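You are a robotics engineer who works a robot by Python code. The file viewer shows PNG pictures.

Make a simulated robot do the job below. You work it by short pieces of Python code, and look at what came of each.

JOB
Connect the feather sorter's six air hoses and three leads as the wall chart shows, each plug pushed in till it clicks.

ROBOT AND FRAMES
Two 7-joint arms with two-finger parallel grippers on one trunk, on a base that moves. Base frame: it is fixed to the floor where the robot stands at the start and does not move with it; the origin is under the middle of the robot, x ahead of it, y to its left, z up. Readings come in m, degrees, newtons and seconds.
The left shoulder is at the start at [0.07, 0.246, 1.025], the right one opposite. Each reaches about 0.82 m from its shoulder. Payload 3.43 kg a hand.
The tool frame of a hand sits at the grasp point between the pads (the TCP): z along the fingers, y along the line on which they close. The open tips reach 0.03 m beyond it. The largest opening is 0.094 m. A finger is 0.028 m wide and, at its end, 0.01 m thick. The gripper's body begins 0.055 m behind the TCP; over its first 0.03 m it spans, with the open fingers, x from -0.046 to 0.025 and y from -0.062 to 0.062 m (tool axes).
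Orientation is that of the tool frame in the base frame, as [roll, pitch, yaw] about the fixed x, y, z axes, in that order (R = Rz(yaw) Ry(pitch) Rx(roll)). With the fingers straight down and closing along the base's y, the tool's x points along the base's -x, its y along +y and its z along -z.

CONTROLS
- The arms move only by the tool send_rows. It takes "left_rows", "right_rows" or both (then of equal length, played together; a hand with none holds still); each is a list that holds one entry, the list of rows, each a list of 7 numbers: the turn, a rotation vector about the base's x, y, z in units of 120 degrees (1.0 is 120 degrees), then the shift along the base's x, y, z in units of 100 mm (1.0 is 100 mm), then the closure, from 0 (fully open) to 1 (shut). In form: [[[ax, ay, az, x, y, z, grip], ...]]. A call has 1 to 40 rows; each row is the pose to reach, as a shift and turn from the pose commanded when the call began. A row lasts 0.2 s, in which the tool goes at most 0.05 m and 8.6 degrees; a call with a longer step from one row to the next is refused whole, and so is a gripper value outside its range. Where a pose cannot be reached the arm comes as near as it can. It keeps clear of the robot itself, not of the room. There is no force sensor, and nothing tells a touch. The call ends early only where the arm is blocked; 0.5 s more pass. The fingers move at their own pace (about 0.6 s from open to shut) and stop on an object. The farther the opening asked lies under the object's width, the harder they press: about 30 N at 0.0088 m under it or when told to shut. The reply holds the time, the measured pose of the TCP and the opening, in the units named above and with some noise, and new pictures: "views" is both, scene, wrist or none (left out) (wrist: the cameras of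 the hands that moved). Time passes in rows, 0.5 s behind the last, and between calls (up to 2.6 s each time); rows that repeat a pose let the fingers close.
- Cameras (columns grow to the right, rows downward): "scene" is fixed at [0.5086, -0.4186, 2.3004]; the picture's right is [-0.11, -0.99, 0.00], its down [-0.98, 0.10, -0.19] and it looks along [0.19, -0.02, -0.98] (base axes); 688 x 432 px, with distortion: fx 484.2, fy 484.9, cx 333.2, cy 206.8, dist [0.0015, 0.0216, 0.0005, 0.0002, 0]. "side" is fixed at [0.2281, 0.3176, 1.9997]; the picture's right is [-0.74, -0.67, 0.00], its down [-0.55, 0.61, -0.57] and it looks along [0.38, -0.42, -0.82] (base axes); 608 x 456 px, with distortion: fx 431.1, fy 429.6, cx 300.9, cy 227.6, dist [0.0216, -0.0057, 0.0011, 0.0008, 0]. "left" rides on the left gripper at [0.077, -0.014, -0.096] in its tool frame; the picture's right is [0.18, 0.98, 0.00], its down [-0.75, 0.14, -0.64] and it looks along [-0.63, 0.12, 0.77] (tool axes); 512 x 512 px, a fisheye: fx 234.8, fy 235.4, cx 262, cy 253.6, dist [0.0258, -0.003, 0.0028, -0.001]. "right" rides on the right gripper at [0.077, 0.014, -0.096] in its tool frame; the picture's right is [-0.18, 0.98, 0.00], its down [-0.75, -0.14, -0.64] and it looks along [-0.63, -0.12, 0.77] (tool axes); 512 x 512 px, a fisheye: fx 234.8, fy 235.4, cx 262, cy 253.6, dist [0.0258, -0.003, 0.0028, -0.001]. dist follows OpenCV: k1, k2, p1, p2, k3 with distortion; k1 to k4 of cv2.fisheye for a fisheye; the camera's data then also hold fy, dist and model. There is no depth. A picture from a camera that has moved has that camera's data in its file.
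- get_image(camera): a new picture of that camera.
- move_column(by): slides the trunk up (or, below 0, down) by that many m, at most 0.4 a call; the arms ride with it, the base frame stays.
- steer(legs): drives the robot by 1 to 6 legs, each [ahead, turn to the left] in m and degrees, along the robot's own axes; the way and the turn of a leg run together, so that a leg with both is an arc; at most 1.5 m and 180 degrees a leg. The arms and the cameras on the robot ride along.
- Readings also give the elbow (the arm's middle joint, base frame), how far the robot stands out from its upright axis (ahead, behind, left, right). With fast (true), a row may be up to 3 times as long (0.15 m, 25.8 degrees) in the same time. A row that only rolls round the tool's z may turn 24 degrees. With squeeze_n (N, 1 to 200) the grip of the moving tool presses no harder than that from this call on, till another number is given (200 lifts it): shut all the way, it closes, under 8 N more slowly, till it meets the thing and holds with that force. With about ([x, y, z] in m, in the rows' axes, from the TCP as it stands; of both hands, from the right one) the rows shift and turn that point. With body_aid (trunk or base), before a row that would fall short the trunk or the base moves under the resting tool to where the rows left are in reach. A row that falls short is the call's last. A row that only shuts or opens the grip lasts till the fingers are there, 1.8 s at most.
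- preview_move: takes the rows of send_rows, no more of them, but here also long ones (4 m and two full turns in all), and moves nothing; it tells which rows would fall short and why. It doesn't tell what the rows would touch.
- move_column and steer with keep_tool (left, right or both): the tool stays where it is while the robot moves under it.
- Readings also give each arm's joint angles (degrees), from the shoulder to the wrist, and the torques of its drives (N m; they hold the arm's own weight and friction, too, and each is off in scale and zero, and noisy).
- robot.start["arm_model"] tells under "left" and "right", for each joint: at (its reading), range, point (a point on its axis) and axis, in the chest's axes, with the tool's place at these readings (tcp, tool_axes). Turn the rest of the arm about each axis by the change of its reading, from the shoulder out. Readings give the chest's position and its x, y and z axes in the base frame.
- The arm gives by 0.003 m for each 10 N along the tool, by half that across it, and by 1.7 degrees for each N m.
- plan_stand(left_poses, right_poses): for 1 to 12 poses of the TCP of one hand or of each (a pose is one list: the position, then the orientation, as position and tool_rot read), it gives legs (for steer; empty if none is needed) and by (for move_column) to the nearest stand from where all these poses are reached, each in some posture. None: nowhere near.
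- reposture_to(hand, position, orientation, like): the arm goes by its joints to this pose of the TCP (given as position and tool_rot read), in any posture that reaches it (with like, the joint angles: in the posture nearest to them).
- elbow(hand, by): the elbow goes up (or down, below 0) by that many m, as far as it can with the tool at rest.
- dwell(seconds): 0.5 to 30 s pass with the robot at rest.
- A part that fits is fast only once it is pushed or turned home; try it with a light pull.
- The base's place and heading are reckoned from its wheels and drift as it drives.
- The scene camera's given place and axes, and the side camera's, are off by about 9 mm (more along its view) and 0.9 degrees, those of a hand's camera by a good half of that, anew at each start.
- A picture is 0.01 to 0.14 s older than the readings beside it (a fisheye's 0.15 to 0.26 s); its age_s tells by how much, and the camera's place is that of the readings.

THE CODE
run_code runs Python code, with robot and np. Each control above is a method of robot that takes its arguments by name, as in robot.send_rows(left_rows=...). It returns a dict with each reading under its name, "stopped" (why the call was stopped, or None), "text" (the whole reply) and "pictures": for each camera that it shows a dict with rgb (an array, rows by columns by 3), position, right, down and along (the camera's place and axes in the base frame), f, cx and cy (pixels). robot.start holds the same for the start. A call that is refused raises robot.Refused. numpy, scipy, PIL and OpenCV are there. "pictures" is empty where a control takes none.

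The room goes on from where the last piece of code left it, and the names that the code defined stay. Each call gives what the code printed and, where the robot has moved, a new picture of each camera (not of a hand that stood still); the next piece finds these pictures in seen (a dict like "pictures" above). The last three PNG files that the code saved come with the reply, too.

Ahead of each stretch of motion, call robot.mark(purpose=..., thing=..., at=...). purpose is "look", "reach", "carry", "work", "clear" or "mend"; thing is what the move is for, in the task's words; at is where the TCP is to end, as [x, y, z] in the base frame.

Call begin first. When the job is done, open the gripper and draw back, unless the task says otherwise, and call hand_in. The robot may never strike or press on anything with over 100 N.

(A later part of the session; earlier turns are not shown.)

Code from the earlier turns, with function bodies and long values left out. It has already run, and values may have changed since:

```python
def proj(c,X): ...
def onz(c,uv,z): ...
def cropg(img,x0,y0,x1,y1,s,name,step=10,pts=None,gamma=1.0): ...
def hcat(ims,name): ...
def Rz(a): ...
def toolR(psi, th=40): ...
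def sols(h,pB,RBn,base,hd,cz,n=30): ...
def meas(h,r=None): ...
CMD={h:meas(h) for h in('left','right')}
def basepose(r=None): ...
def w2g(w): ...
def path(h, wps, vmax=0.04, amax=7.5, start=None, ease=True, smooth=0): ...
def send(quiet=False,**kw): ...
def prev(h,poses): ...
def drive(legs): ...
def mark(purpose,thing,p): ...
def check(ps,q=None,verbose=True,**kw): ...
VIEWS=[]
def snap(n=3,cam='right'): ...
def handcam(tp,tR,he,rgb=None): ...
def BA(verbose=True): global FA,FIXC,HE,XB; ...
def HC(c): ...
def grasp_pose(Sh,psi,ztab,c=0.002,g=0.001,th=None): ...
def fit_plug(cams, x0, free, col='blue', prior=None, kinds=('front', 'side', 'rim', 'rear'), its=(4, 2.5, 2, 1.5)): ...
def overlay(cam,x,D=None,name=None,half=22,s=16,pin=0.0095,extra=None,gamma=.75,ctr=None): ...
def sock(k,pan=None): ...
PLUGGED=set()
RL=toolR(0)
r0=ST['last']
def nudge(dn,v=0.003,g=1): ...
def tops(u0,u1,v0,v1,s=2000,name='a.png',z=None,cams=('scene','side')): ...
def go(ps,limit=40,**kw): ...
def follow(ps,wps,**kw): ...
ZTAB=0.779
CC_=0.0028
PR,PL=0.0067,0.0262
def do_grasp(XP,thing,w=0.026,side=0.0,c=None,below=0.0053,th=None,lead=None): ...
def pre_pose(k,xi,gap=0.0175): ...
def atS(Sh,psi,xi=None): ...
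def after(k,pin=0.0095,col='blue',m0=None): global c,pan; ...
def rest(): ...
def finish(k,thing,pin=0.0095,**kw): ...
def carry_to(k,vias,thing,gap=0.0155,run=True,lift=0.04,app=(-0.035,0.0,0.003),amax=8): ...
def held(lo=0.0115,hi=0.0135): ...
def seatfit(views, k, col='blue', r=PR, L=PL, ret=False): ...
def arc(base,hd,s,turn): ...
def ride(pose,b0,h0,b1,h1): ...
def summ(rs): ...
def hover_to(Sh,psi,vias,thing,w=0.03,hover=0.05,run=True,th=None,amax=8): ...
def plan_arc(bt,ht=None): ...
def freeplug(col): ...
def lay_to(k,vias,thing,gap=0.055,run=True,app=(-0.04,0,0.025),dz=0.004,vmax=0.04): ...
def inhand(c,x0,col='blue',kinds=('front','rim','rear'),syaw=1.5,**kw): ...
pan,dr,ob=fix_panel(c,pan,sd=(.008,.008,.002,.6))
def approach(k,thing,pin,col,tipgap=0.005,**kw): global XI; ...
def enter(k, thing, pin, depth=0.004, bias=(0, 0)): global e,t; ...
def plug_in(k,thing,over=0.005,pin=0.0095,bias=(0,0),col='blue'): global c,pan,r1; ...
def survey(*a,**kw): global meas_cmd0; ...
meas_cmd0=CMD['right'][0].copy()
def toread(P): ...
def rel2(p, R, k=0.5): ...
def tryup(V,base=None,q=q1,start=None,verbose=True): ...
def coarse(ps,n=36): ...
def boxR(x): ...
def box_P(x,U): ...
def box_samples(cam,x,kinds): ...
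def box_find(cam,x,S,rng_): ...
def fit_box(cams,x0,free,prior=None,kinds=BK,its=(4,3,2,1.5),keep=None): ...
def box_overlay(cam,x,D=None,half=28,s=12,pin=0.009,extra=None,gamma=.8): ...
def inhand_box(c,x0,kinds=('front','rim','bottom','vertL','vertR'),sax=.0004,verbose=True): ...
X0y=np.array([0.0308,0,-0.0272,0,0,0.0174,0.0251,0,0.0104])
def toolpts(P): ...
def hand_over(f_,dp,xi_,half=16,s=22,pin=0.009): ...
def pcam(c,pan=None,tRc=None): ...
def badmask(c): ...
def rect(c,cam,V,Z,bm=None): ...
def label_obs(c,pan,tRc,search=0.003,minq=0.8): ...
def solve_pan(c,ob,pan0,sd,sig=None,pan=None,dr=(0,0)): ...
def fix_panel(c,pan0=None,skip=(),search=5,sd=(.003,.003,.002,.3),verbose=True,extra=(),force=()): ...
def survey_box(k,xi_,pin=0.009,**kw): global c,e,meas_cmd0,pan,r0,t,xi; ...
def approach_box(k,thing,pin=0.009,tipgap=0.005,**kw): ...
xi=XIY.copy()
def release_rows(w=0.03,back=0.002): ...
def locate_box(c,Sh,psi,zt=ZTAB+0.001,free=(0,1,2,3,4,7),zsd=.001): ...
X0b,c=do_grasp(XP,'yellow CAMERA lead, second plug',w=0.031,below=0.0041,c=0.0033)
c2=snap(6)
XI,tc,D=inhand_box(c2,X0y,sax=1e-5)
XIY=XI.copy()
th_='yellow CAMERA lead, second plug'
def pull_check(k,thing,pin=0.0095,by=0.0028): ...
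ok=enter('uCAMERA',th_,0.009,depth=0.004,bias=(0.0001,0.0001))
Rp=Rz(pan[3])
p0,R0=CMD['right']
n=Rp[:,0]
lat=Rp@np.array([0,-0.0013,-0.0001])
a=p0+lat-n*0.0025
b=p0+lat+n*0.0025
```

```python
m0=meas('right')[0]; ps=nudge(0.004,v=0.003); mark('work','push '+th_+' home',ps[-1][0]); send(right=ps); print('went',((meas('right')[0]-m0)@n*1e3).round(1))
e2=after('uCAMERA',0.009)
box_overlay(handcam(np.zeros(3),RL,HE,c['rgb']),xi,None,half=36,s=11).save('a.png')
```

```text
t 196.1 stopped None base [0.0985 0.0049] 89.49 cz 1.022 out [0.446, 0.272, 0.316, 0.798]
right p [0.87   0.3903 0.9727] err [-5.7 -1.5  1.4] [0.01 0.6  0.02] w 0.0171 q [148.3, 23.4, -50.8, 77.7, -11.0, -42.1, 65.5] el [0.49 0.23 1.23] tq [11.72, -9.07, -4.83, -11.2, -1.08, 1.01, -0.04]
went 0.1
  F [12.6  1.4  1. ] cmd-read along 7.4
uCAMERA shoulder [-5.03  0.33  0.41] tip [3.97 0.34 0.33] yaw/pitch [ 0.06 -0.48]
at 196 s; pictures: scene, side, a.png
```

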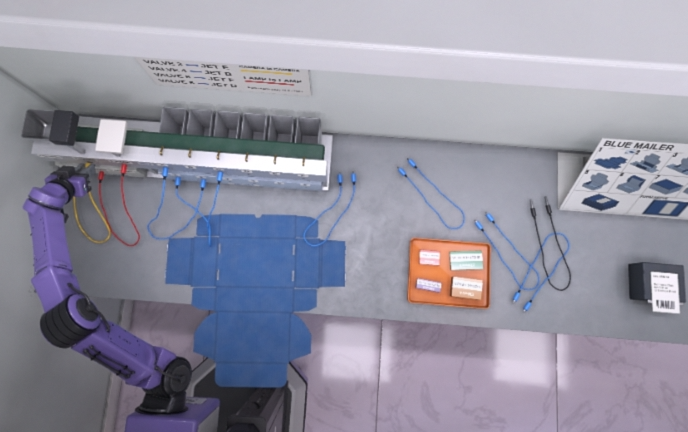

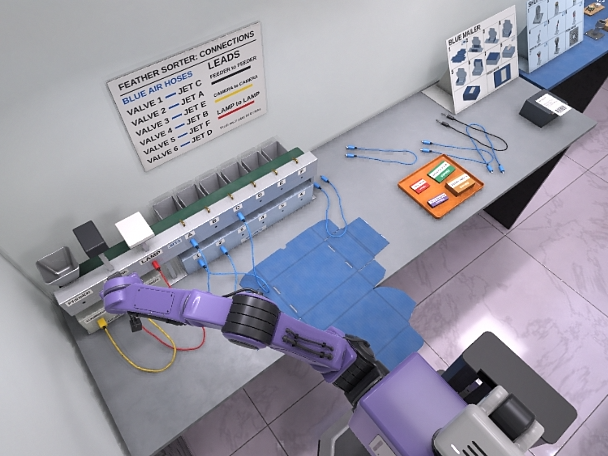

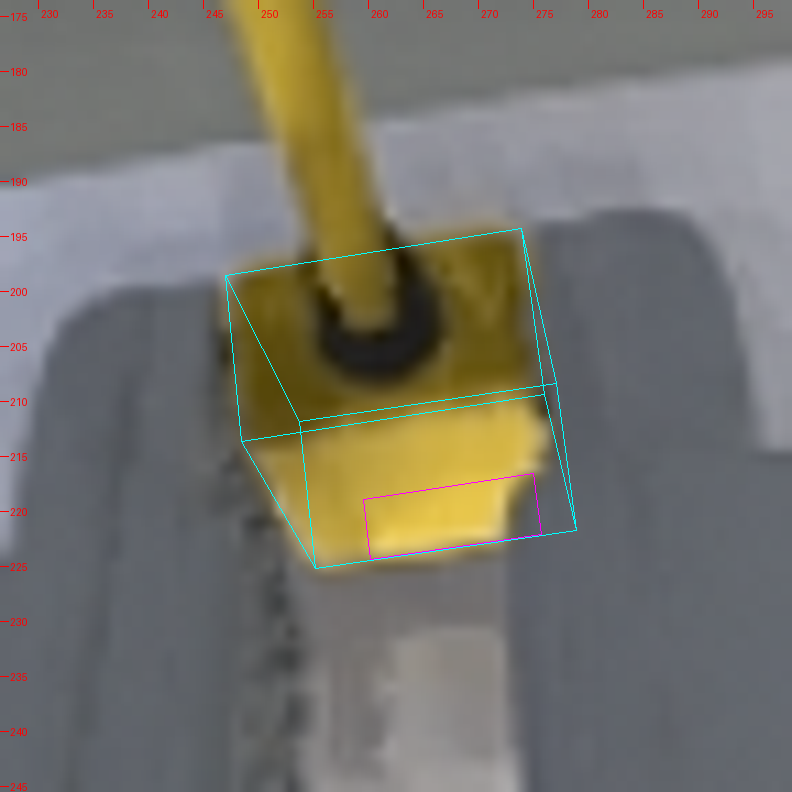

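```python
m0=meas('right')[0]; ps=nudge(0.005,v=0.003); mark('work','push '+th_+' home',ps[-1][0]); send(right=ps); print('went',((meas('right')[0]-m0)@n*1e3).round(1))
e2=after('uCAMERA',0.009)
box_overlay(handcam(np.zeros(3),RL,HE,c['rgb']),xi,None,half=36,s=11).save('a.png')
```

```text
t 196.8 stopped None base [0.0985 0.0049] 89.49 cz 1.0221 out [0.446, 0.272, 0.316, 0.802]
right p [0.8758 0.3897 0.9713] err [-4.9 -1.9  0. ] [0.01 0.6  0.02] w 0.0171 q [148.1, 24.2, -50.7, 76.5, -10.8, -42.5, 65.1] el [0.49 0.23 1.23] tq [12.51, -9.27, -5.08, -11.44, -1.23, 1.14, -0.04]
went 5.8
  F [12.4  0.8  2.3] cmd-read along 6.6
uCAMERA shoulder [-1.47  0.64  0.39] tip [7.53 0.63 0.27] yaw/pitch [-0.03 -0.73]
at 197 s; pictures: scene, right, side, a.png
```

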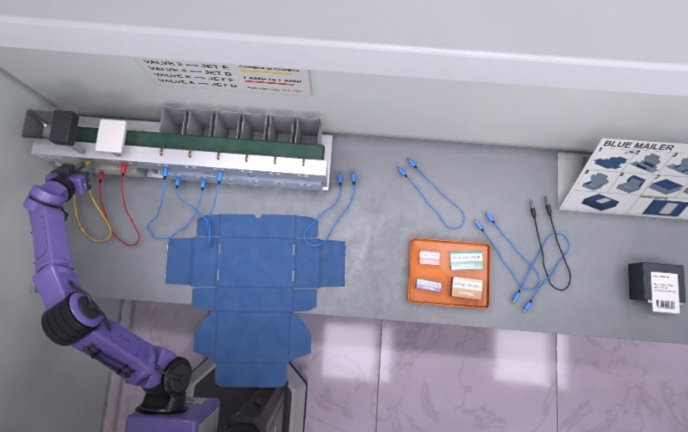

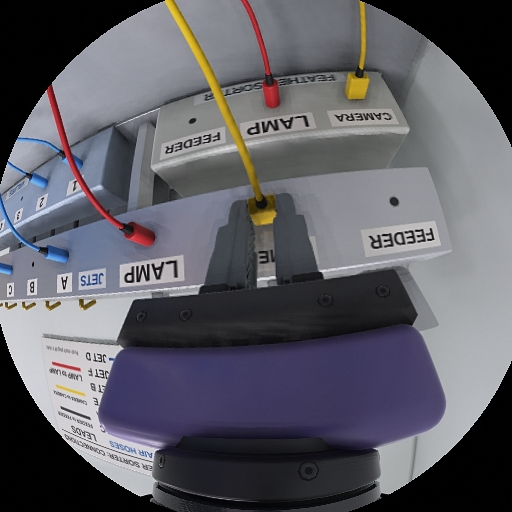

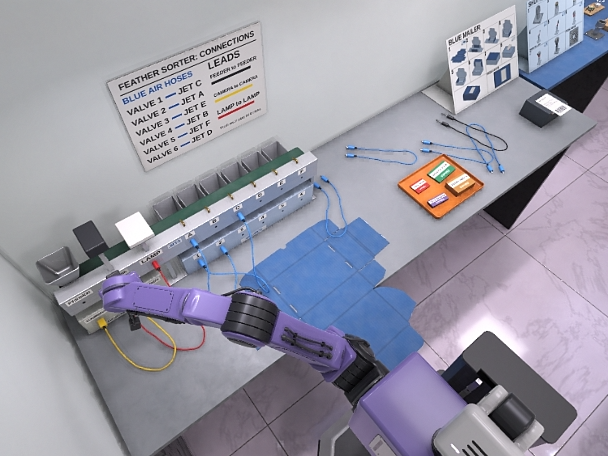

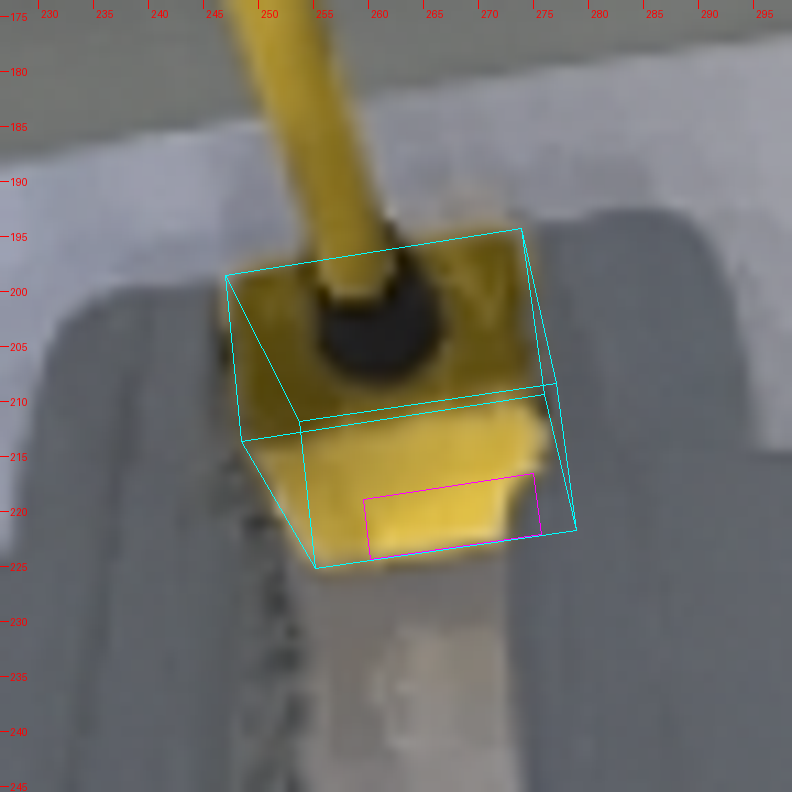

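```python
m0=meas('right')[0]; ps=nudge(0.0045,v=0.003); mark('work','push '+th_+' home',ps[-1][0]); send(right=ps); print('went',((meas('right')[0]-m0)@n*1e3).round(1))
e2=after('uCAMERA',0.009)
def seatbox(views,k):
    cams=[]
    for v in views:
        Rp=Rz(v['pan'][3]); cams.append(handcam((v['tp']-sock(k,v['pan']))@Rp,Rp.T@v['tRc'],HE,v['rgb']))
    x,rms,D=fit_box(cams,[0,0,0,0,0,0.0174,0.0251,0,0.0104],[0,1,2,3,4],prior=lambda y:[y[1]/.0003,y[2]/.0002,y[3]/2,y[4]/2],its=(3,2,1.5))
    print(k,'seat',(x[:3]*1e3).round(2),x[3:5].round(1),round(rms,2)); return [box_overlay(cm,x,d_,half=22,s=14) for cm,d_ in zip(cams,D)]
hcat([box_overlay(handcam(np.zeros(3),RL,HE,c['rgb']),xi,None,half=28,s=11)]+seatbox([c],'lCAMERA'),'a.png')
for v in VIEWS[-6:-1]: seatbox([v],'lCAMERA')
_=seatfit([c],'lLAMP','red'); _=seatfit([c],'uLAMP','red'); _=seatfit([c],'A')
```

```text
t 197.5 stopped None base [0.0985 0.0049] 89.59 cz 1.0225 out [0.446, 0.272, 0.318, 0.803]
right p [0.8761 0.3898 0.9717] err [-9.1 -1.8  0.4] [-0.14  1.2   0.19] w 0.0171 q [148.1, 25.1, -50.4, 75.5, -10.4, -43.5, 64.7] el [0.49 0.23 1.23] tq [13.06, -9.2, -7.38, -14.57, -1.94, 1.96, 0.0]
went 0.3
  F [23.4  2.6  3.9] cmd-read along 10.8
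uCAMERA shoulder [0.33 0.65 0.39] tip [9.33 0.67 0.23] yaw/pitch [ 0.09 -1.04]
lCAMERA seat [-0.15  0.39 -0.11] [0.6 1.2] 0.36
lCAMERA seat [-0.22  0.37 -0.05] [0.5 1.7] 0.28
lCAMERA seat [-0.08  0.36 -0.1 ] [0.1 2.2] 0.39
lCAMERA seat [-0.14  0.29 -0.08] [0.2 1.8] 0.34
lCAMERA seat [-0.15  0.33 -0.08] [-0.   2.4] 0.34
lCAMERA seat [-0.06  0.31 -0.11] [0. 2.] 0.33
lLAMP seat mm [-0.89 -0.17  0.28] yaw/pitch [-0.4 -4.9] rms 0.15
uLAMP seat mm [-0.95  0.37  0.46] yaw/pitch [-2.6 -1.8] rms 0.11
A seat mm [-2.38  1.01  0.61] yaw/pitch [-10.7  -1.2] rms 0.2
at 198 s; pictures: scene, side, a.png
```

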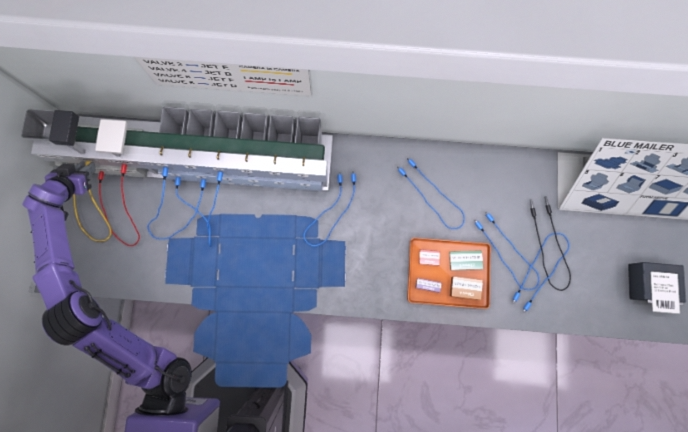

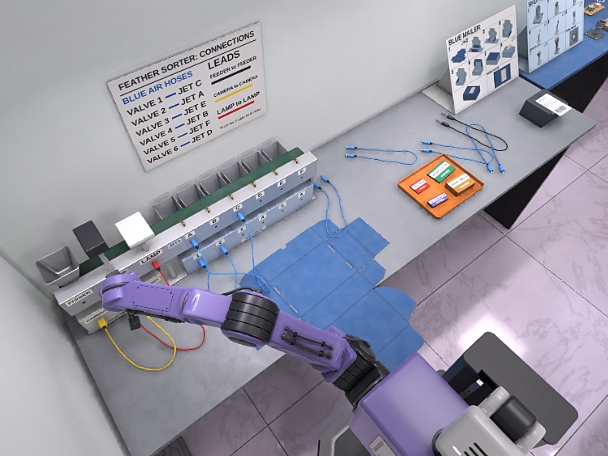

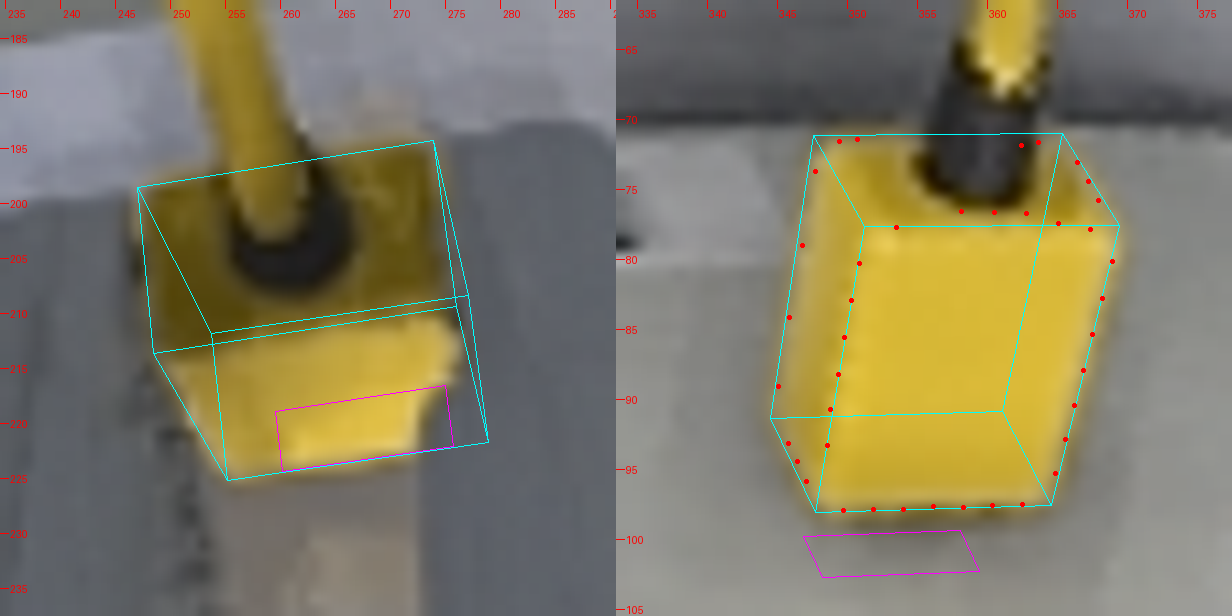

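```python
e3=pull_check('uCAMERA',th_,0.009)
c10=snap(10); fix_panel(c10,pan,skip=('uCAMERA',))
def seat2(views,k,col='blue',r=PR,L=PL,kinds=('front','side','rear','rim'),free=(0,),half=20,s=12,show_=True):
    cams=[]
    for v in views:
        Rp=Rz(v['pan'][3]); cams.append(handcam((v['tp']-sock(k,v['pan']))@Rp,Rp.T@v['tRc'],HE,v['rgb']))
    x,rms,D=fit_plug(cams,[0,0,0,0,0,r,L],free,col,kinds=kinds,its=(3,2,1.5),prior=lambda y:[y[1]/.0003,y[2]/.0003])
    print(k,kinds,(x[:3]*1e3).round(2),x[3:5].round(1),(x[5:]*1e3).round(2),'rms',round(rms,2))
    return [overlay(cm,np.array([0,0,0,0,0,r,L]),d_,half=half,s=s,pin=0) for cm,d_ in zip(cams,D)]
ims=[]
for k in('lLAMP','uLAMP'):
    ims+=seat2([c10],k,'red',kinds=('front',)); seat2([c10],k,'red',kinds=('rim',)); seat2([c10],k,'red',kinds=('rear',)); seat2([c10],k,'red',free=(0,1,2,3,4,5,6))
ims+=seat2([VIEWS[55]],'lLAMP','red',free=(0,1,2,3,4,5,6))
hcat(ims,'a.png')
```

```text
t 198.6 stopped None base [0.0984 0.005 ] 89.49 cz 1.0227 out [0.446, 0.272, 0.312, 0.802]
right p [0.8752 0.3901 0.972 ] err [ 3.6 -1.7  0.7] [ 0.38 -0.41  0.24] w 0.0171 q [147.8, 22.6, -51.4, 78.5, -11.4, -40.2, 65.5] el [0.48 0.22 1.23] tq [10.5, -8.82, -1.29, -5.15, 0.21, -0.81, 0.06]
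  F [-7.7 -3.8 -2. ] cmd-read along -1.9
uCAMERA shoulder [0.3 0.6 0.3] tip [9.3  0.63 0.31] yaw/pitch [0.17 0.02]
pan [ 0.9045  0.1691  0.8299 -1.0362] dr [-0.12  0.38] 21 rms 0.07 ['tA', 'tB', 'tlFEEDER0', 'tlFEEDER1', 'tlFEEDER2', 'tlLAMP0', 'tlLAMP1', 'tlLAMP2', 'tlCAMERA0', 'tlCAMERA1', 'tlCAMERA2', 'tuLAMP0', 'tuLAMP1', 'tuLAMP2', 'tuFEEDER0', 'tuFEEDER1', 'tuFEEDER2', 'fs4', 'B', 'lFEEDER', 'uFEEDER']
lLAMP ('front',) [-0.09  0.    0.  ] [0. 0.] [ 6.7 26.2] rms 0.18
lLAMP ('rim',) [0.1 0.  0. ] [0. 0.] [ 6.7 26.2] rms 0.27
lLAMP ('rear',) [0.94 0.   0.  ] [0. 0.] [ 6.7 26.2] rms 0.1
lLAMP ('front', 'side', 'rear', 'rim') [ 0.19 -0.16 -0.01] [-0.7  1.2] [ 6.56 25.56] rms 0.16
uLAMP ('front',) [0.06 0.   0.  ] [0. 0.] [ 6.7 26.2] rms 0.2
uLAMP ('rim',) [0.31 0.   0.  ] [0. 0.] [ 6.7 26.2] rms 0.19
uLAMP ('rear',) [0.75 0.   0.  ] [0. 0.] [ 6.7 26.2] rms 0.42
uLAMP ('front', 'side', 'rear', 'rim') [ 0.23 -0.1   0.24] [4.2 2.1] [ 6.88 23.88] rms 0.15
lLAMP ('front', 'side', 'rear', 'rim') [ 0.02 -0.11  0.2 ] [3.4 2.5] [ 6.85 23.39] rms 0.18
at 199 s; pictures: scene, left, side, a.png
```

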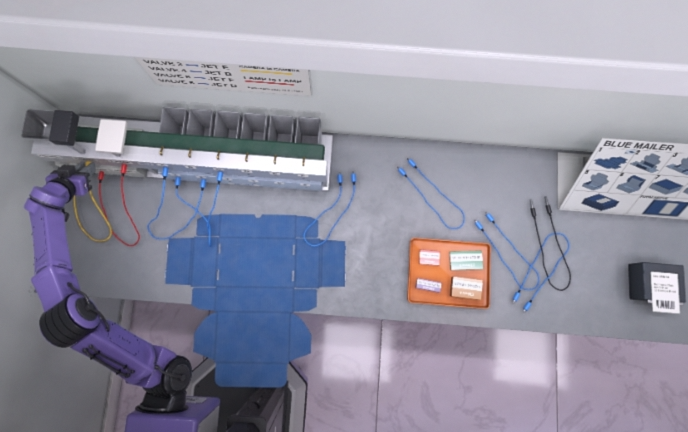

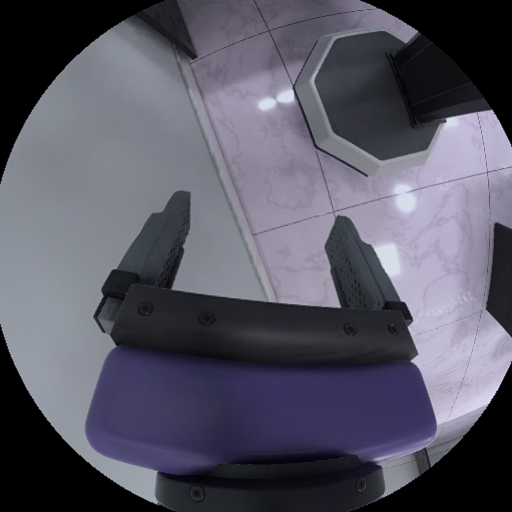

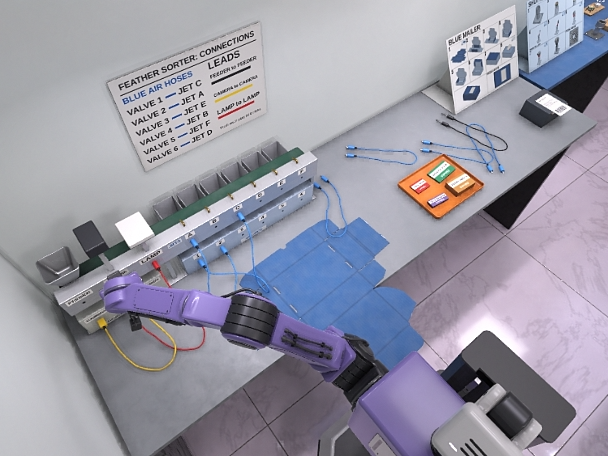

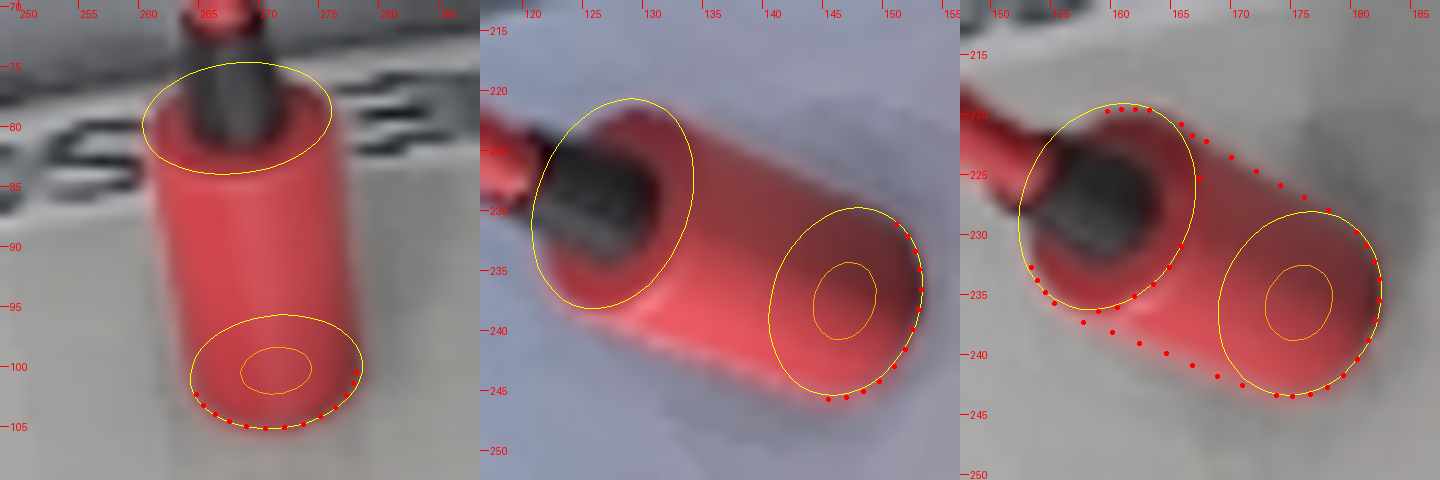

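```python
PLUGGED.add('uCAMERA'); PAN=pan.copy()
ims=[]
for k,vs in(('V1',(21,22,28,30,44,47)),('V2',(28,29,30,47)),('A',(44,46,47)),('C',(21,22,23,25,28,29,30,47))):
    for i in vs:
        print(i,end=' '); a=seat2([VIEWS[i]],k,kinds=('front',),half=16,s=11)
        if k=='C' and i in(22,28,30,47) or (k,i) in(('A',47),): ims+=a
hcat(ims,'a.png')
```

```text
21 V1 ('front',) [0.59 0.   0.  ] [0. 0.] [ 6.7 26.2] rms 0.25
22 V1 ('front',) [0.36 0.   0.  ] [0. 0.] [ 6.7 26.2] rms 0.2
28 V1 ('front',) [-0.  0.  0.] [0. 0.] [ 6.7 26.2] rms 0.33
30 V1 ('front',) [0.56 0.   0.  ] [0. 0.] [ 6.7 26.2] rms 0.3
44 V1 ('front',) [-0.2  0.   0. ] [0. 0.] [ 6.7 26.2] rms 0.3
47 V1 ('front',) [-0.06  0.    0.  ] [0. 0.] [ 6.7 26.2] rms 0.23
28 V2 ('front',) [-0.96  0.    0.  ] [0. 0.] [ 6.7 26.2] rms 0.36
29 V2 ('front',) [-1.01  0.    0.  ] [0. 0.] [ 6.7 26.2] rms 0.38
30 V2 ('front',) [-0.93  0.    0.  ] [0. 0.] [ 6.7 26.2] rms 0.38
47 V2 ('front',) [-1.31  0.    0.  ] [0. 0.] [ 6.7 26.2] rms 0.36
44 A ('front',) [-0.38  0.    0.  ] [0. 0.] [ 6.7 26.2] rms 0.35
46 A ('front',) [-0.24  0.    0.  ] [0. 0.] [ 6.7 26.2] rms 0.25
47 A ('front',) [-0.26  0.    0.  ] [0. 0.] [ 6.7 26.2] rms 0.26
21 C ('front',) [0. 0. 0.] [0. 0.] [ 6.7 26.2] rms 0.0
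22 C ('front',) [0. 0. 0.] [0. 0.] [ 6.7 26.2] rms 0.0
23 C ('front',) [0. 0. 0.] [0. 0.] [ 6.7 26.2] rms 0.0
25 C ('front',) [0. 0. 0.] [0. 0.] [ 6.7 26.2] rms 0.0
28 C ('front',) [-1.77  0.    0.  ] [0. 0.] [ 6.7 26.2] rms 0.12
29 C ('front',) [-1.76  0.    0.  ] [0. 0.] [ 6.7 26.2] rms 0.17
30 C ('front',) [-1.73  0.    0.  ] [0. 0.] [ 6.7 26.2] rms 0.13
47 C ('front',) [-1.25  0.    0.  ] [0. 0.] [ 6.7 26.2] rms 0.22
at 199 s; pictures: a.png
```

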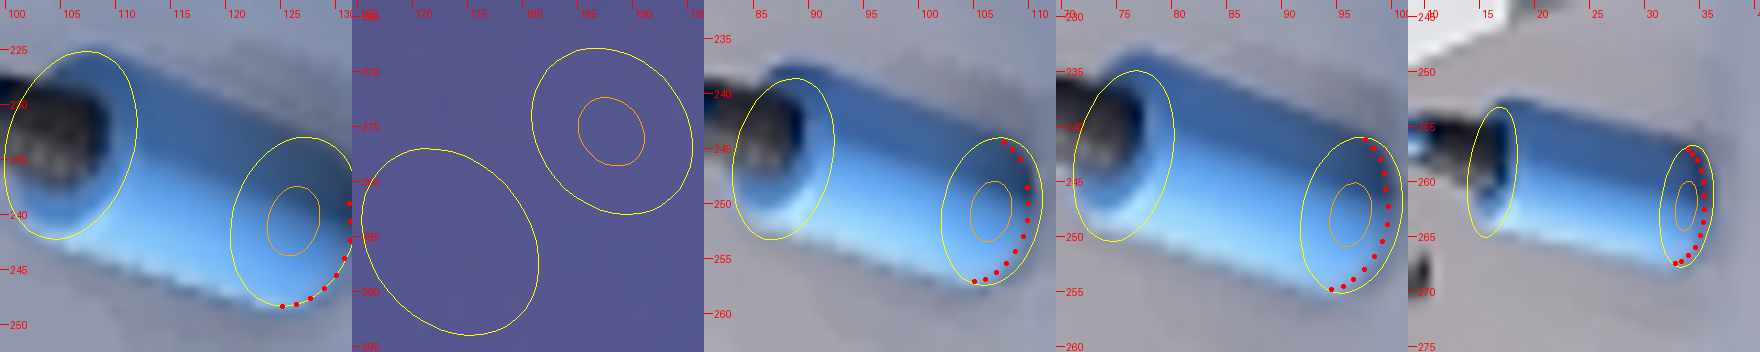

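```python
tops(0.5,1.1,-1.15,-0.68,1600,'a.png')
```

```text
at 199 s; pictures: a.png
```

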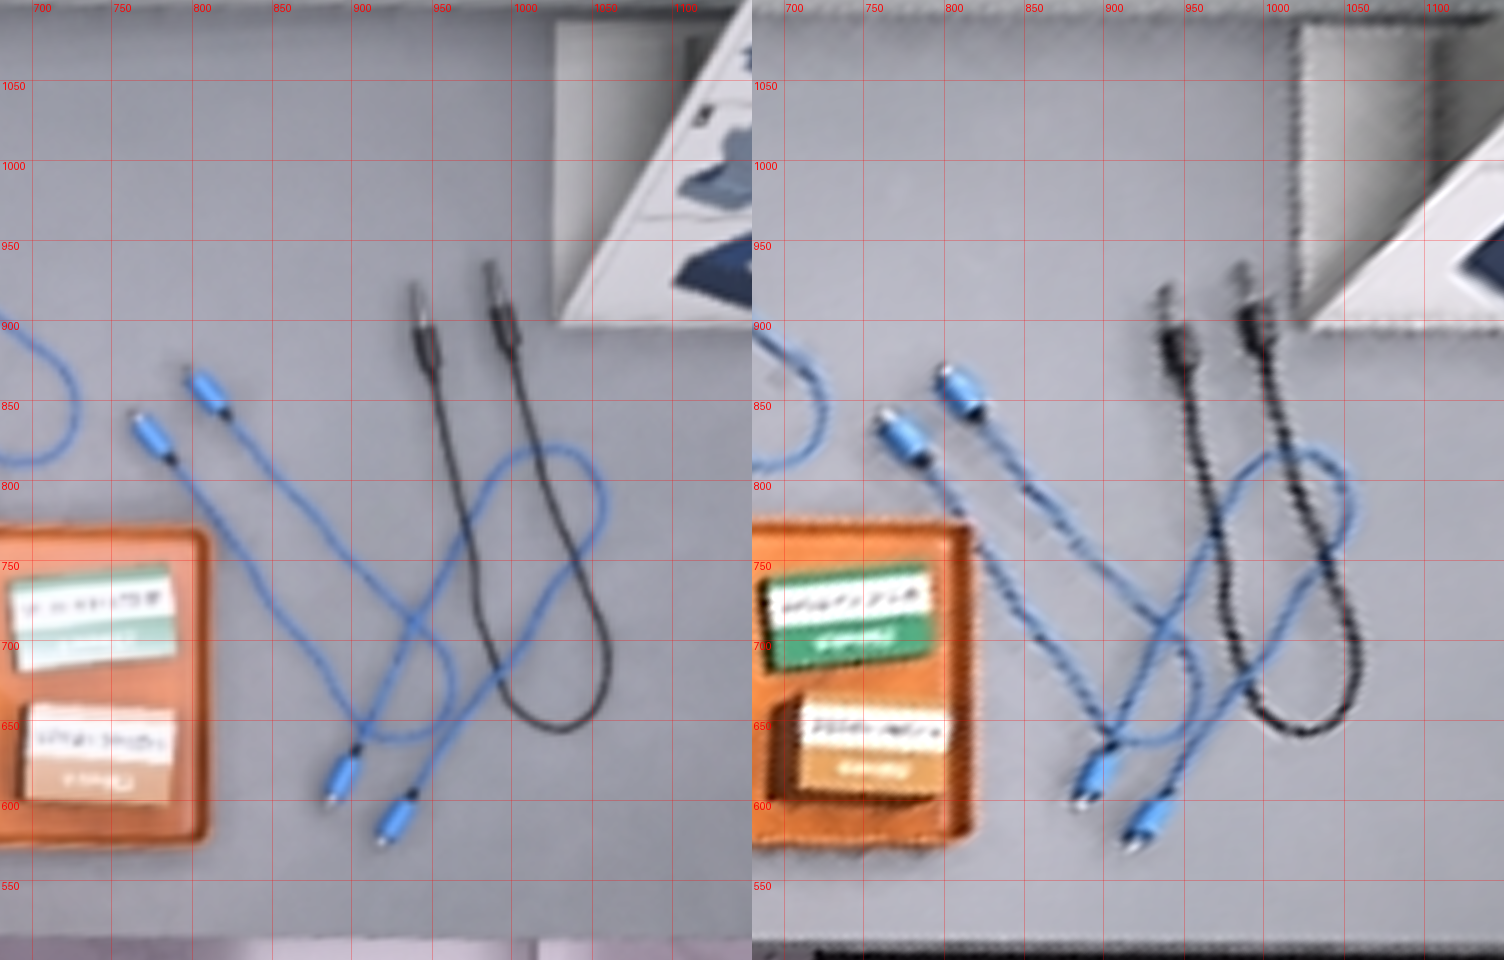

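```python
KS=np.r_[toread([0.896,-0.9435]),0.787]; KP=10.0; print(KS)
G=w2g(0.03); pg,Rg=grasp_pose(KS,KP,ZTAB+0.001,c=CC_)
ps=release_rows(); p1,R1=ps[-1][:2]
psA=follow(ps,[(p1+[-0.05,0,0.04],R1,G,0.022),(np.array([0.77,0.27,1.04]),toolR(0),G)],smooth=1.0,amax=8); rs=check(psA); summ(rs); qa=rs[-1][0]
b0,h0=basepose()
for back,turn in((1.17,0.5),(1.17,4)):
    b1,h1=arc(b0,h0,-back,turn); st=ride(psA[-1][:2],b0,h0,b1,h1); print('base',b1,h1,st[0])
    psB=path('right',[(pg+[0,0,0.05],Rg,G),(pg,Rg,G)],start=st); rs=check(psB,qa,base=b1,hd=h1); summ(rs); qb=rs[-1][0]
    up=[(pg+[-0.005,0,0.04],Rg,1),(np.array([0.79,-0.97,1.05]),toolR(15,45),1),(np.array([0.76,-0.96,1.33]),toolR(35,58),1),(np.array([0.64,b1[1]+0.26,1.42]),toolR(60,62),1)]
    psC=path('right',up,start=(pg,Rg),smooth=1.2); rs=check(psC,qb,base=b1,hd=h1); summ(rs); qc=rs[-1][0]
    b2,h2=arc(b1,h1,back+0.02,-turn); st=ride(psC[-1][:2],b1,h1,b2,h2); print(' base',b2,st[0])
    pt,Rt_=pre_pose('uFEEDER',np.array([0.032,0,-0.026,0,0]),0.0)
    ps3=path('right',[(np.array([0.62,0.23,1.28]),toolR(55,52),1),(np.array([0.66,0.44,1.08]),toolR(25,40),1),(pt+[-0.11,0,0.015],Rt_,1),(pt,Rt_,1)],start=st,smooth=1.5)
    rs=check(ps3,qc,base=b2,hd=h2); summ(rs)
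```

```text
[ 0.8834 -0.9524  0.787 ]
sim ok True end q [167.  -3. -63. 113.  -5. -34.  50.] el [0.36 0.15 1.3 ] clear 0.034 ('hand', 'lamp')
    min [147.  -3. -63.  77. -14. -44.  50.] max [167.  23. -51. 113.  -5. -34.  67.]
base [ 0.0932 -1.165 ] 89.99253297690673 [ 0.7624 -0.8941  1.04  ]
sim ok True end q [156.  34. -68. 109. -23.  10.  30.] el [ 0.52 -0.99  1.22] clear 0.038 ('hand', 'bench')
    min [156.  -1. -71. 109. -23. -30.  30.] max [167.  34. -64. 115.  -6.  10.  48.]
sim ok True end q [ 167.  -15. -101.   74. -148.  104.   98.] el [ 0.29 -1.04  1.3 ] clear 0.057 ('hand', 'easel')
    min [ 154.  -15. -101.   74. -150.    3.   31.] max [167.  32. -69. 119. -23. 104. 121.]
 base [0.0985 0.025 ] [0.6476 0.2802 1.42  ]
sim ok False end q [  74.   24. -132.   59.  -93.   99.  169.] el [0.49 0.34 0.97] clear 0.034 ('wrist', 'lwall')
    min [  69.  -20. -138.   59. -149.   99.   70.] max [ 167.   25. -101.  117.  -90.  122.  169.]
base [ 0.1289 -1.1644] 93.49253297690781 [ 0.7803 -0.8532  1.04  ]
sim ok True end q [159.  32. -74. 117. -24.  15.  29.] el [ 0.54 -0.98  1.24] clear 0.038 ('hand', 'bench')
    min [159.  -2. -76. 115. -24. -30.  29.] max [167.  32. -64. 120.  -6.  15.  48.]
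sim ok True end q [ 167.  -20. -105.   78. -151.  106.   97.] el [ 0.3  -1.03  1.3 ] clear 0.057 ('hand', 'easel')
    min [ 155.  -20. -105.   78. -152.    6.   30.] max [167.  29. -75. 126. -24. 106. 119.]
 base [0.0979 0.025 ] [0.6259 0.2487 1.42  ]
sim ok False end q [  75.   24. -131.   59.  -94.   99.  169.] el [0.48 0.34 0.97] clear 0.034 ('wrist', 'lwall')
    min [  70.  -20. -138.   59. -148.   99.   70.] max [ 161.   25. -113.  117.  -90.  122.  169.]
at 199 s; pictures: none, as the robot has not moved
```

```python
def back_to(poses,b,h):
    b0,h0=basepose(); return [(*ride(p_[:2],b,h,b0,h0),p_[2]) for p_ in poses]
back,turn=1.17,0.5
b1,h1=arc(b0,h0,-back,turn); st=ride(psA[-1][:2],b0,h0,b1,h1)
psB=path('right',[(pg+[0,0,0.05],Rg,G),(pg,Rg,G)],start=st)
up=[(pg+[-0.005,0,0.04],Rg,1),(np.array([0.79,-0.97,1.05]),toolR(15,45),1),(np.array([0.76,-0.96,1.33]),toolR(35,58),1),(np.array([0.64,b1[1]+0.26,1.42]),toolR(60,62),1)]
psC=path('right',up,start=(pg,Rg),smooth=1.2)
b2,h2=arc(b1,h1,back+0.02,-turn); st=ride(psC[-1][:2],b1,h1,b2,h2)
ps3=path('right',[(np.array([0.62,0.23,1.28]),toolR(55,52),1),(np.array([0.66,0.44,1.08]),toolR(25,40),1),(pt+[-0.11,0,0.015],Rt_,1),(pt,Rt_,1)],start=st,smooth=1.5)
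allp=coarse(psA,5)+back_to(coarse(psB,6)+coarse(psC,13),b1,h1)+back_to(coarse(ps3,14),b2,h2)
prev('right',allp)
for q_,el,mg in sorted(sols('right',psA[-1][0],psA[-1][1],b0,h0,1.0225,40),key=lambda s:-s[2])[:12]: print(q_.round(),el.round(2),round(mg))
```

```text
preview 38 every row is in reach
[  76.  119.  126.  113.  -68. -130.  123.] [ 0.61 -0.04  1.07] 21
[  74.  120.  127.  113.   20.  128. -149.] [ 0.61 -0.04  1.07] 20
[  96.   -6. -113.  113.  113.  -85.    3.] [0.35 0.36 1.07] 17
[  69.  122.  130.  113.   26.  124. -145.] [ 0.6  -0.05  1.09] 17
[136. -12. -85. 113.  63. -46.   4.] [0.31 0.28 1.23] 11
[ 135.  -12.  -86.  113. -140.   46.  160.] [0.31 0.28 1.23] 11
[133. -12. -87. 113.  67. -48.   3.] [0.31 0.28 1.22] 11
[125. -12. -93. 113.  78. -55.  -0.] [0.31 0.31 1.19] 11
[160.  -7. -68. 113.  14. -34.  35.] [0.34 0.18 1.29] 10
[  47.  135.  137.  113.   51.  100. -129.] [ 0.56 -0.05  1.17] 10
[ 115.  112.  101.  113.  -62. -158.  136.] [ 0.62 -0.    0.99] 6
[  52.   27. -136.  113. -159. -159.   64.] [0.5  0.28 0.89] 5
at 199 s; pictures: scene, side
```

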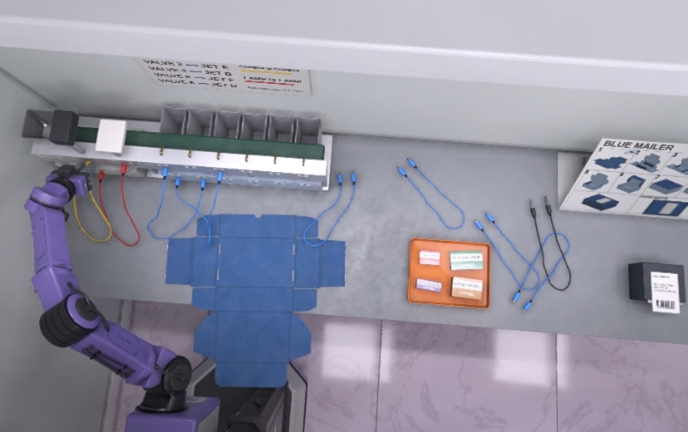

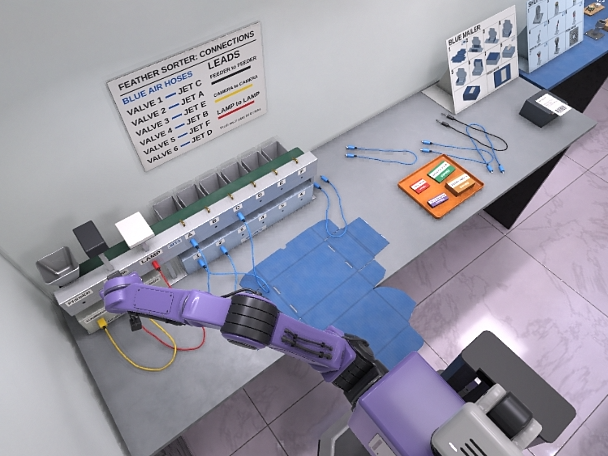

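```python
mark('clear','yellow CAMERA lead',psA[-1][0]); go(psA,quiet=True); rest(); cv_=snap(4); fix_panel(cv_,PAN)
mark('reach','black FEEDER lead, first plug',pg); drive([[-1.17,0.5]])
pg,Rg=grasp_pose(KS,KP,ZTAB+0.001,c=CC_)
cc=hover_to(KS,KP,[],'black FEEDER lead, first plug',w=0.03,hover=0.052)
```

```text
pan [ 0.905   0.1688  0.8289 -1.1049] dr [-0.01 -0.01] 13 rms 0.05 ['tV1', 'tB', 'tlFEEDER1', 'tlFEEDER2', 'tlLAMP2', 'tuCAMERA0', 'tuCAMERA1', 'tuCAMERA2', 'tuFEEDER1', 'tuFEEDER2', 'B', 'lFEEDER', 'uFEEDER']
t 207.9 stopped None base [ 0.0995 -1.1739] 90.39 cz 1.0228 out [0.417, 0.272, 0.314, 0.697]
right p [ 0.7711 -0.9076  1.0396] err [0. 0. 0.] [0. 0. 0.] w 0.0303 q [166.3, -4.3, -64.3, 113.9, -1.8, -33.6, 47.0] el [ 0.36 -1.02  1.3 ] tq [6.67, -6.16, -2.19, -8.61, -0.11, 0.37, 0.03]
sim ok True end q [155.  33. -67. 110. -19.  10.  28.] el [ 0.53 -1.    1.22] clear 0.037 ('hand', 'bench')
preview 8 every row is in reach
t 210.2 stopped None base [ 0.0995 -1.1738] 90.39 cz 1.0223 out [0.417, 0.272, 0.314, 0.781]
right p [ 0.8521 -0.9587  0.8642] err [ 1.1 -0.6  0.2] [ 0.18 -0.17 -0.38] w 0.0303 q [162.6, 26.3, -69.8, 112.0, -13.7, 2.3, 24.3] el [ 0.51 -1.02  1.25] tq [5.42, -11.22, -1.01, -6.47, 0.09, 0.59, -0.02]
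at 210 s; pictures: scene, right, left, side, b.png
```

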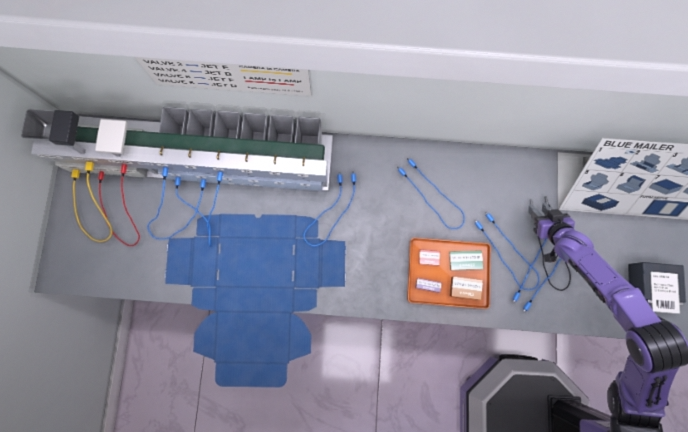

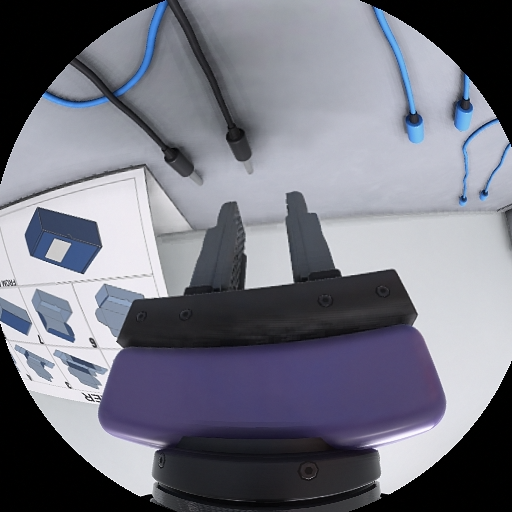

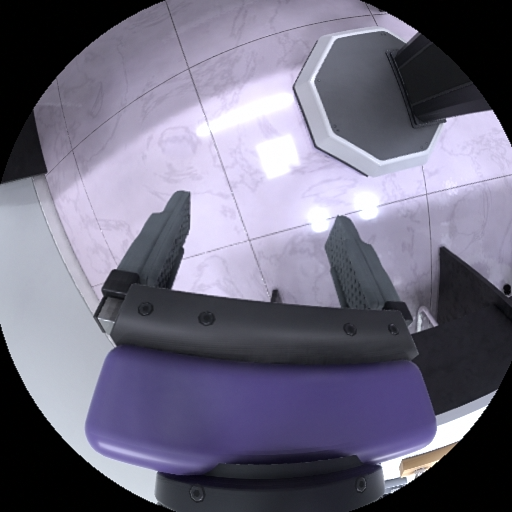

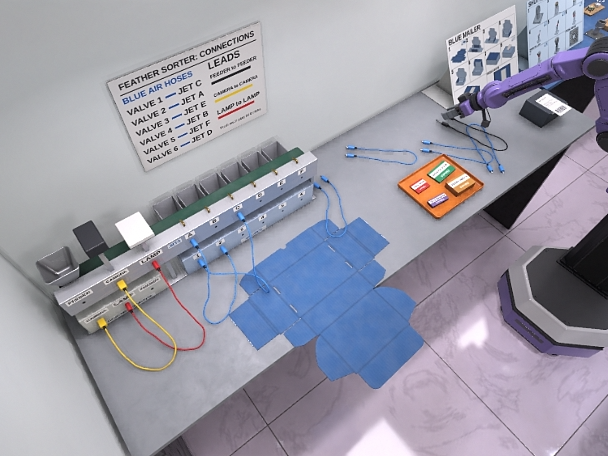

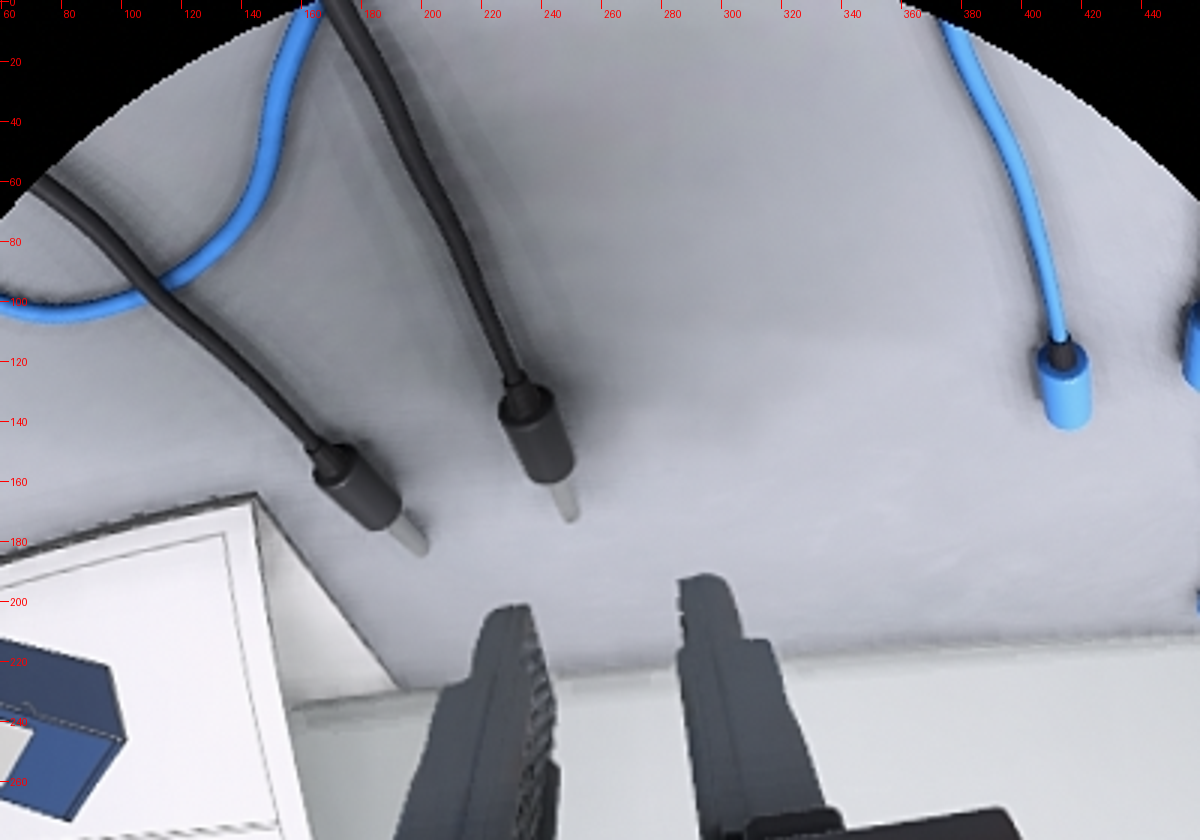

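```python
ck=snap(10); hc=HC(ck); ims=[]; XK=[]
for fr_,rr_ in(((243.5,153),(234.5,134)),((186.5,170),(171,153))):
    z=0.7867; Q=onz(hc,[rr_,fr_],z); d=Q[1]-Q[0]; psi=np.degrees(np.arctan2(d[1],d[0]))
    x0=np.r_[Q[1],psi,0,0.0067,np.linalg.norm(d)]
    x,rms,D=fit_plug([hc],x0,[0,1,2,3,5,6],'black',prior=lambda y:[(y[2]-y[5]-0.780)/1e-4],its=(4,3,2,1.5)); print(x.round(4),round(rms,2)); XK.append(x)
    ims.append(overlay(hc,x,D[0],half=30,s=13,pin=0.030,ctr=proj(hc,x[:3])[0],gamma=.7))
hcat(ims,'a.png')
x,rms,D=fit_plug([hc],np.r_[onz(hc,[(416,136)],0.7867)[0],42,0,PR,PL],[0,1,2,3,5,6],'blue',prior=lambda y:[(y[2]-y[5]-0.780)/1e-4],its=(4,3,2,1.5)); print('blue',x.round(4),rms)
```

```text
[ 0.8783 -0.9652  0.7866 10.5951  0.      0.0066  0.0255] 0.28
[ 0.8905 -1.013   0.7866 13.1315  0.      0.0066  0.0253] 0.27
blue [ 0.8521 -0.8228  0.7866 39.0165  0.      0.0066  0.0262] 0.16717724544401588
at 210 s; pictures: a.png
```

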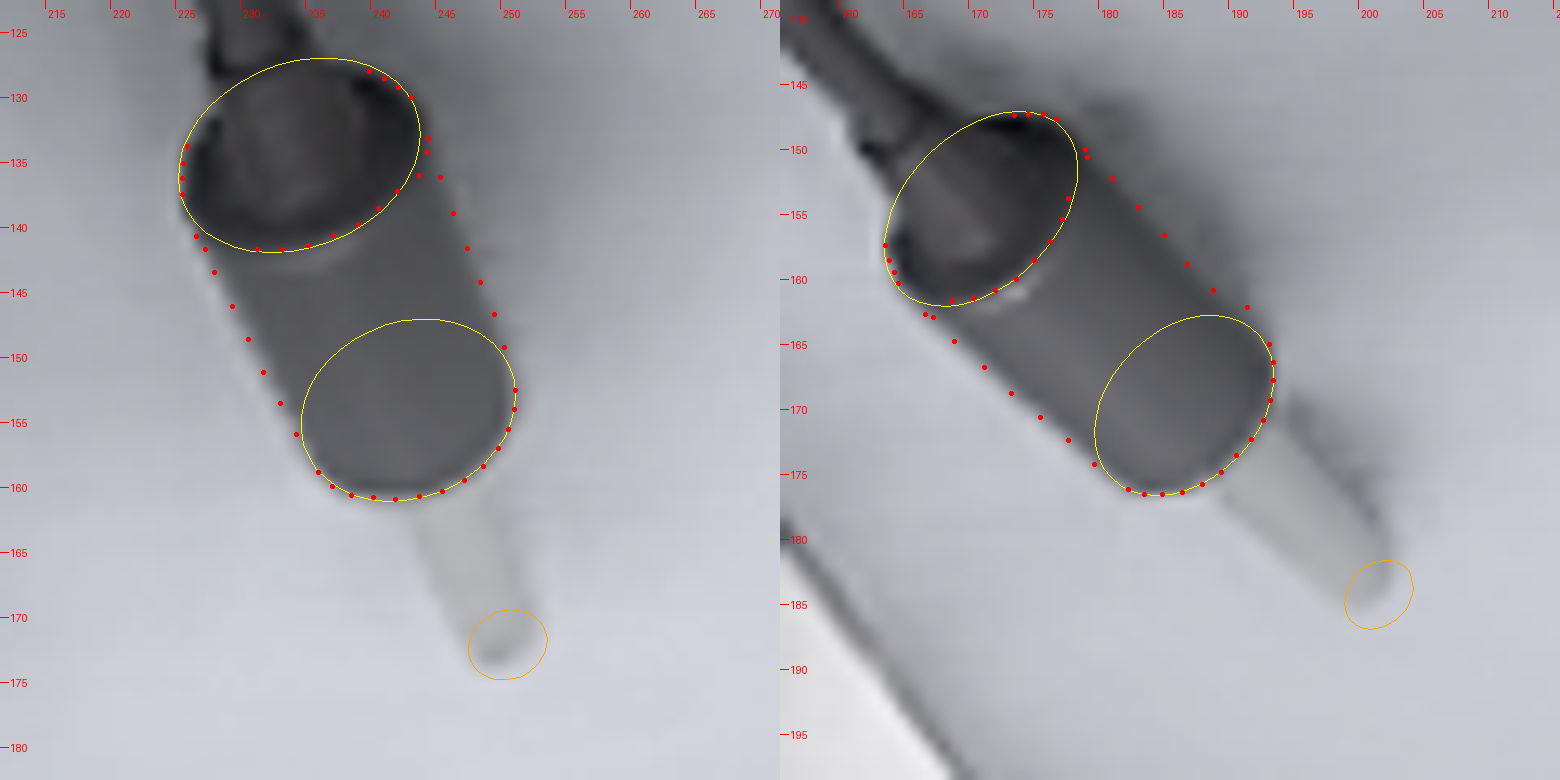

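```python
XP=XK[0].copy()
X0k,c=do_grasp(XP,'black FEEDER lead, first plug',w=0.026,below=0.0053,c=0.0032)
print(held()); c2=snap(8)
XI,tc,D=inhand(c2,X0k,'black',kinds=('front','rear'))
hcat([cropg(c2['rgb'],222,180,302,250,10,None,5,gamma=.5),overlay(tc,XI,D[0],half=28,s=12,pin=0.0295,gamma=.5)],'a.png')
```

```text
sim ok True end q [160.  34. -70. 112. -17.  11.  21.] el [ 0.53 -1.01  1.23] clear 0.038 ('hand', 'bench')
t 212.0 stopped None base [ 0.0995 -1.1738] 90.39 cz 1.0223 out [0.417, 0.272, 0.314, 0.773]
right p [ 0.8444 -0.9704  0.8128] err [-0.1  0.3 -0.2] [-0.04 -0.21 -0.07] w 0.0123 q [158.5, 32.6, -68.8, 113.0, -16.0, 11.9, 21.0] el [ 0.53 -1.01  1.23] tq [6.15, -11.58, -1.67, -5.53, 0.08, 0.59, 0.01]
expected in hand [ 34.2  -1.1 -26.2]
True
in hand [ 34.2   -0.69 -24.64] yaw -1.49 pitch 1.1 r 6.44 rms 0.18
at 212 s; pictures: scene, right, side, a.png
```

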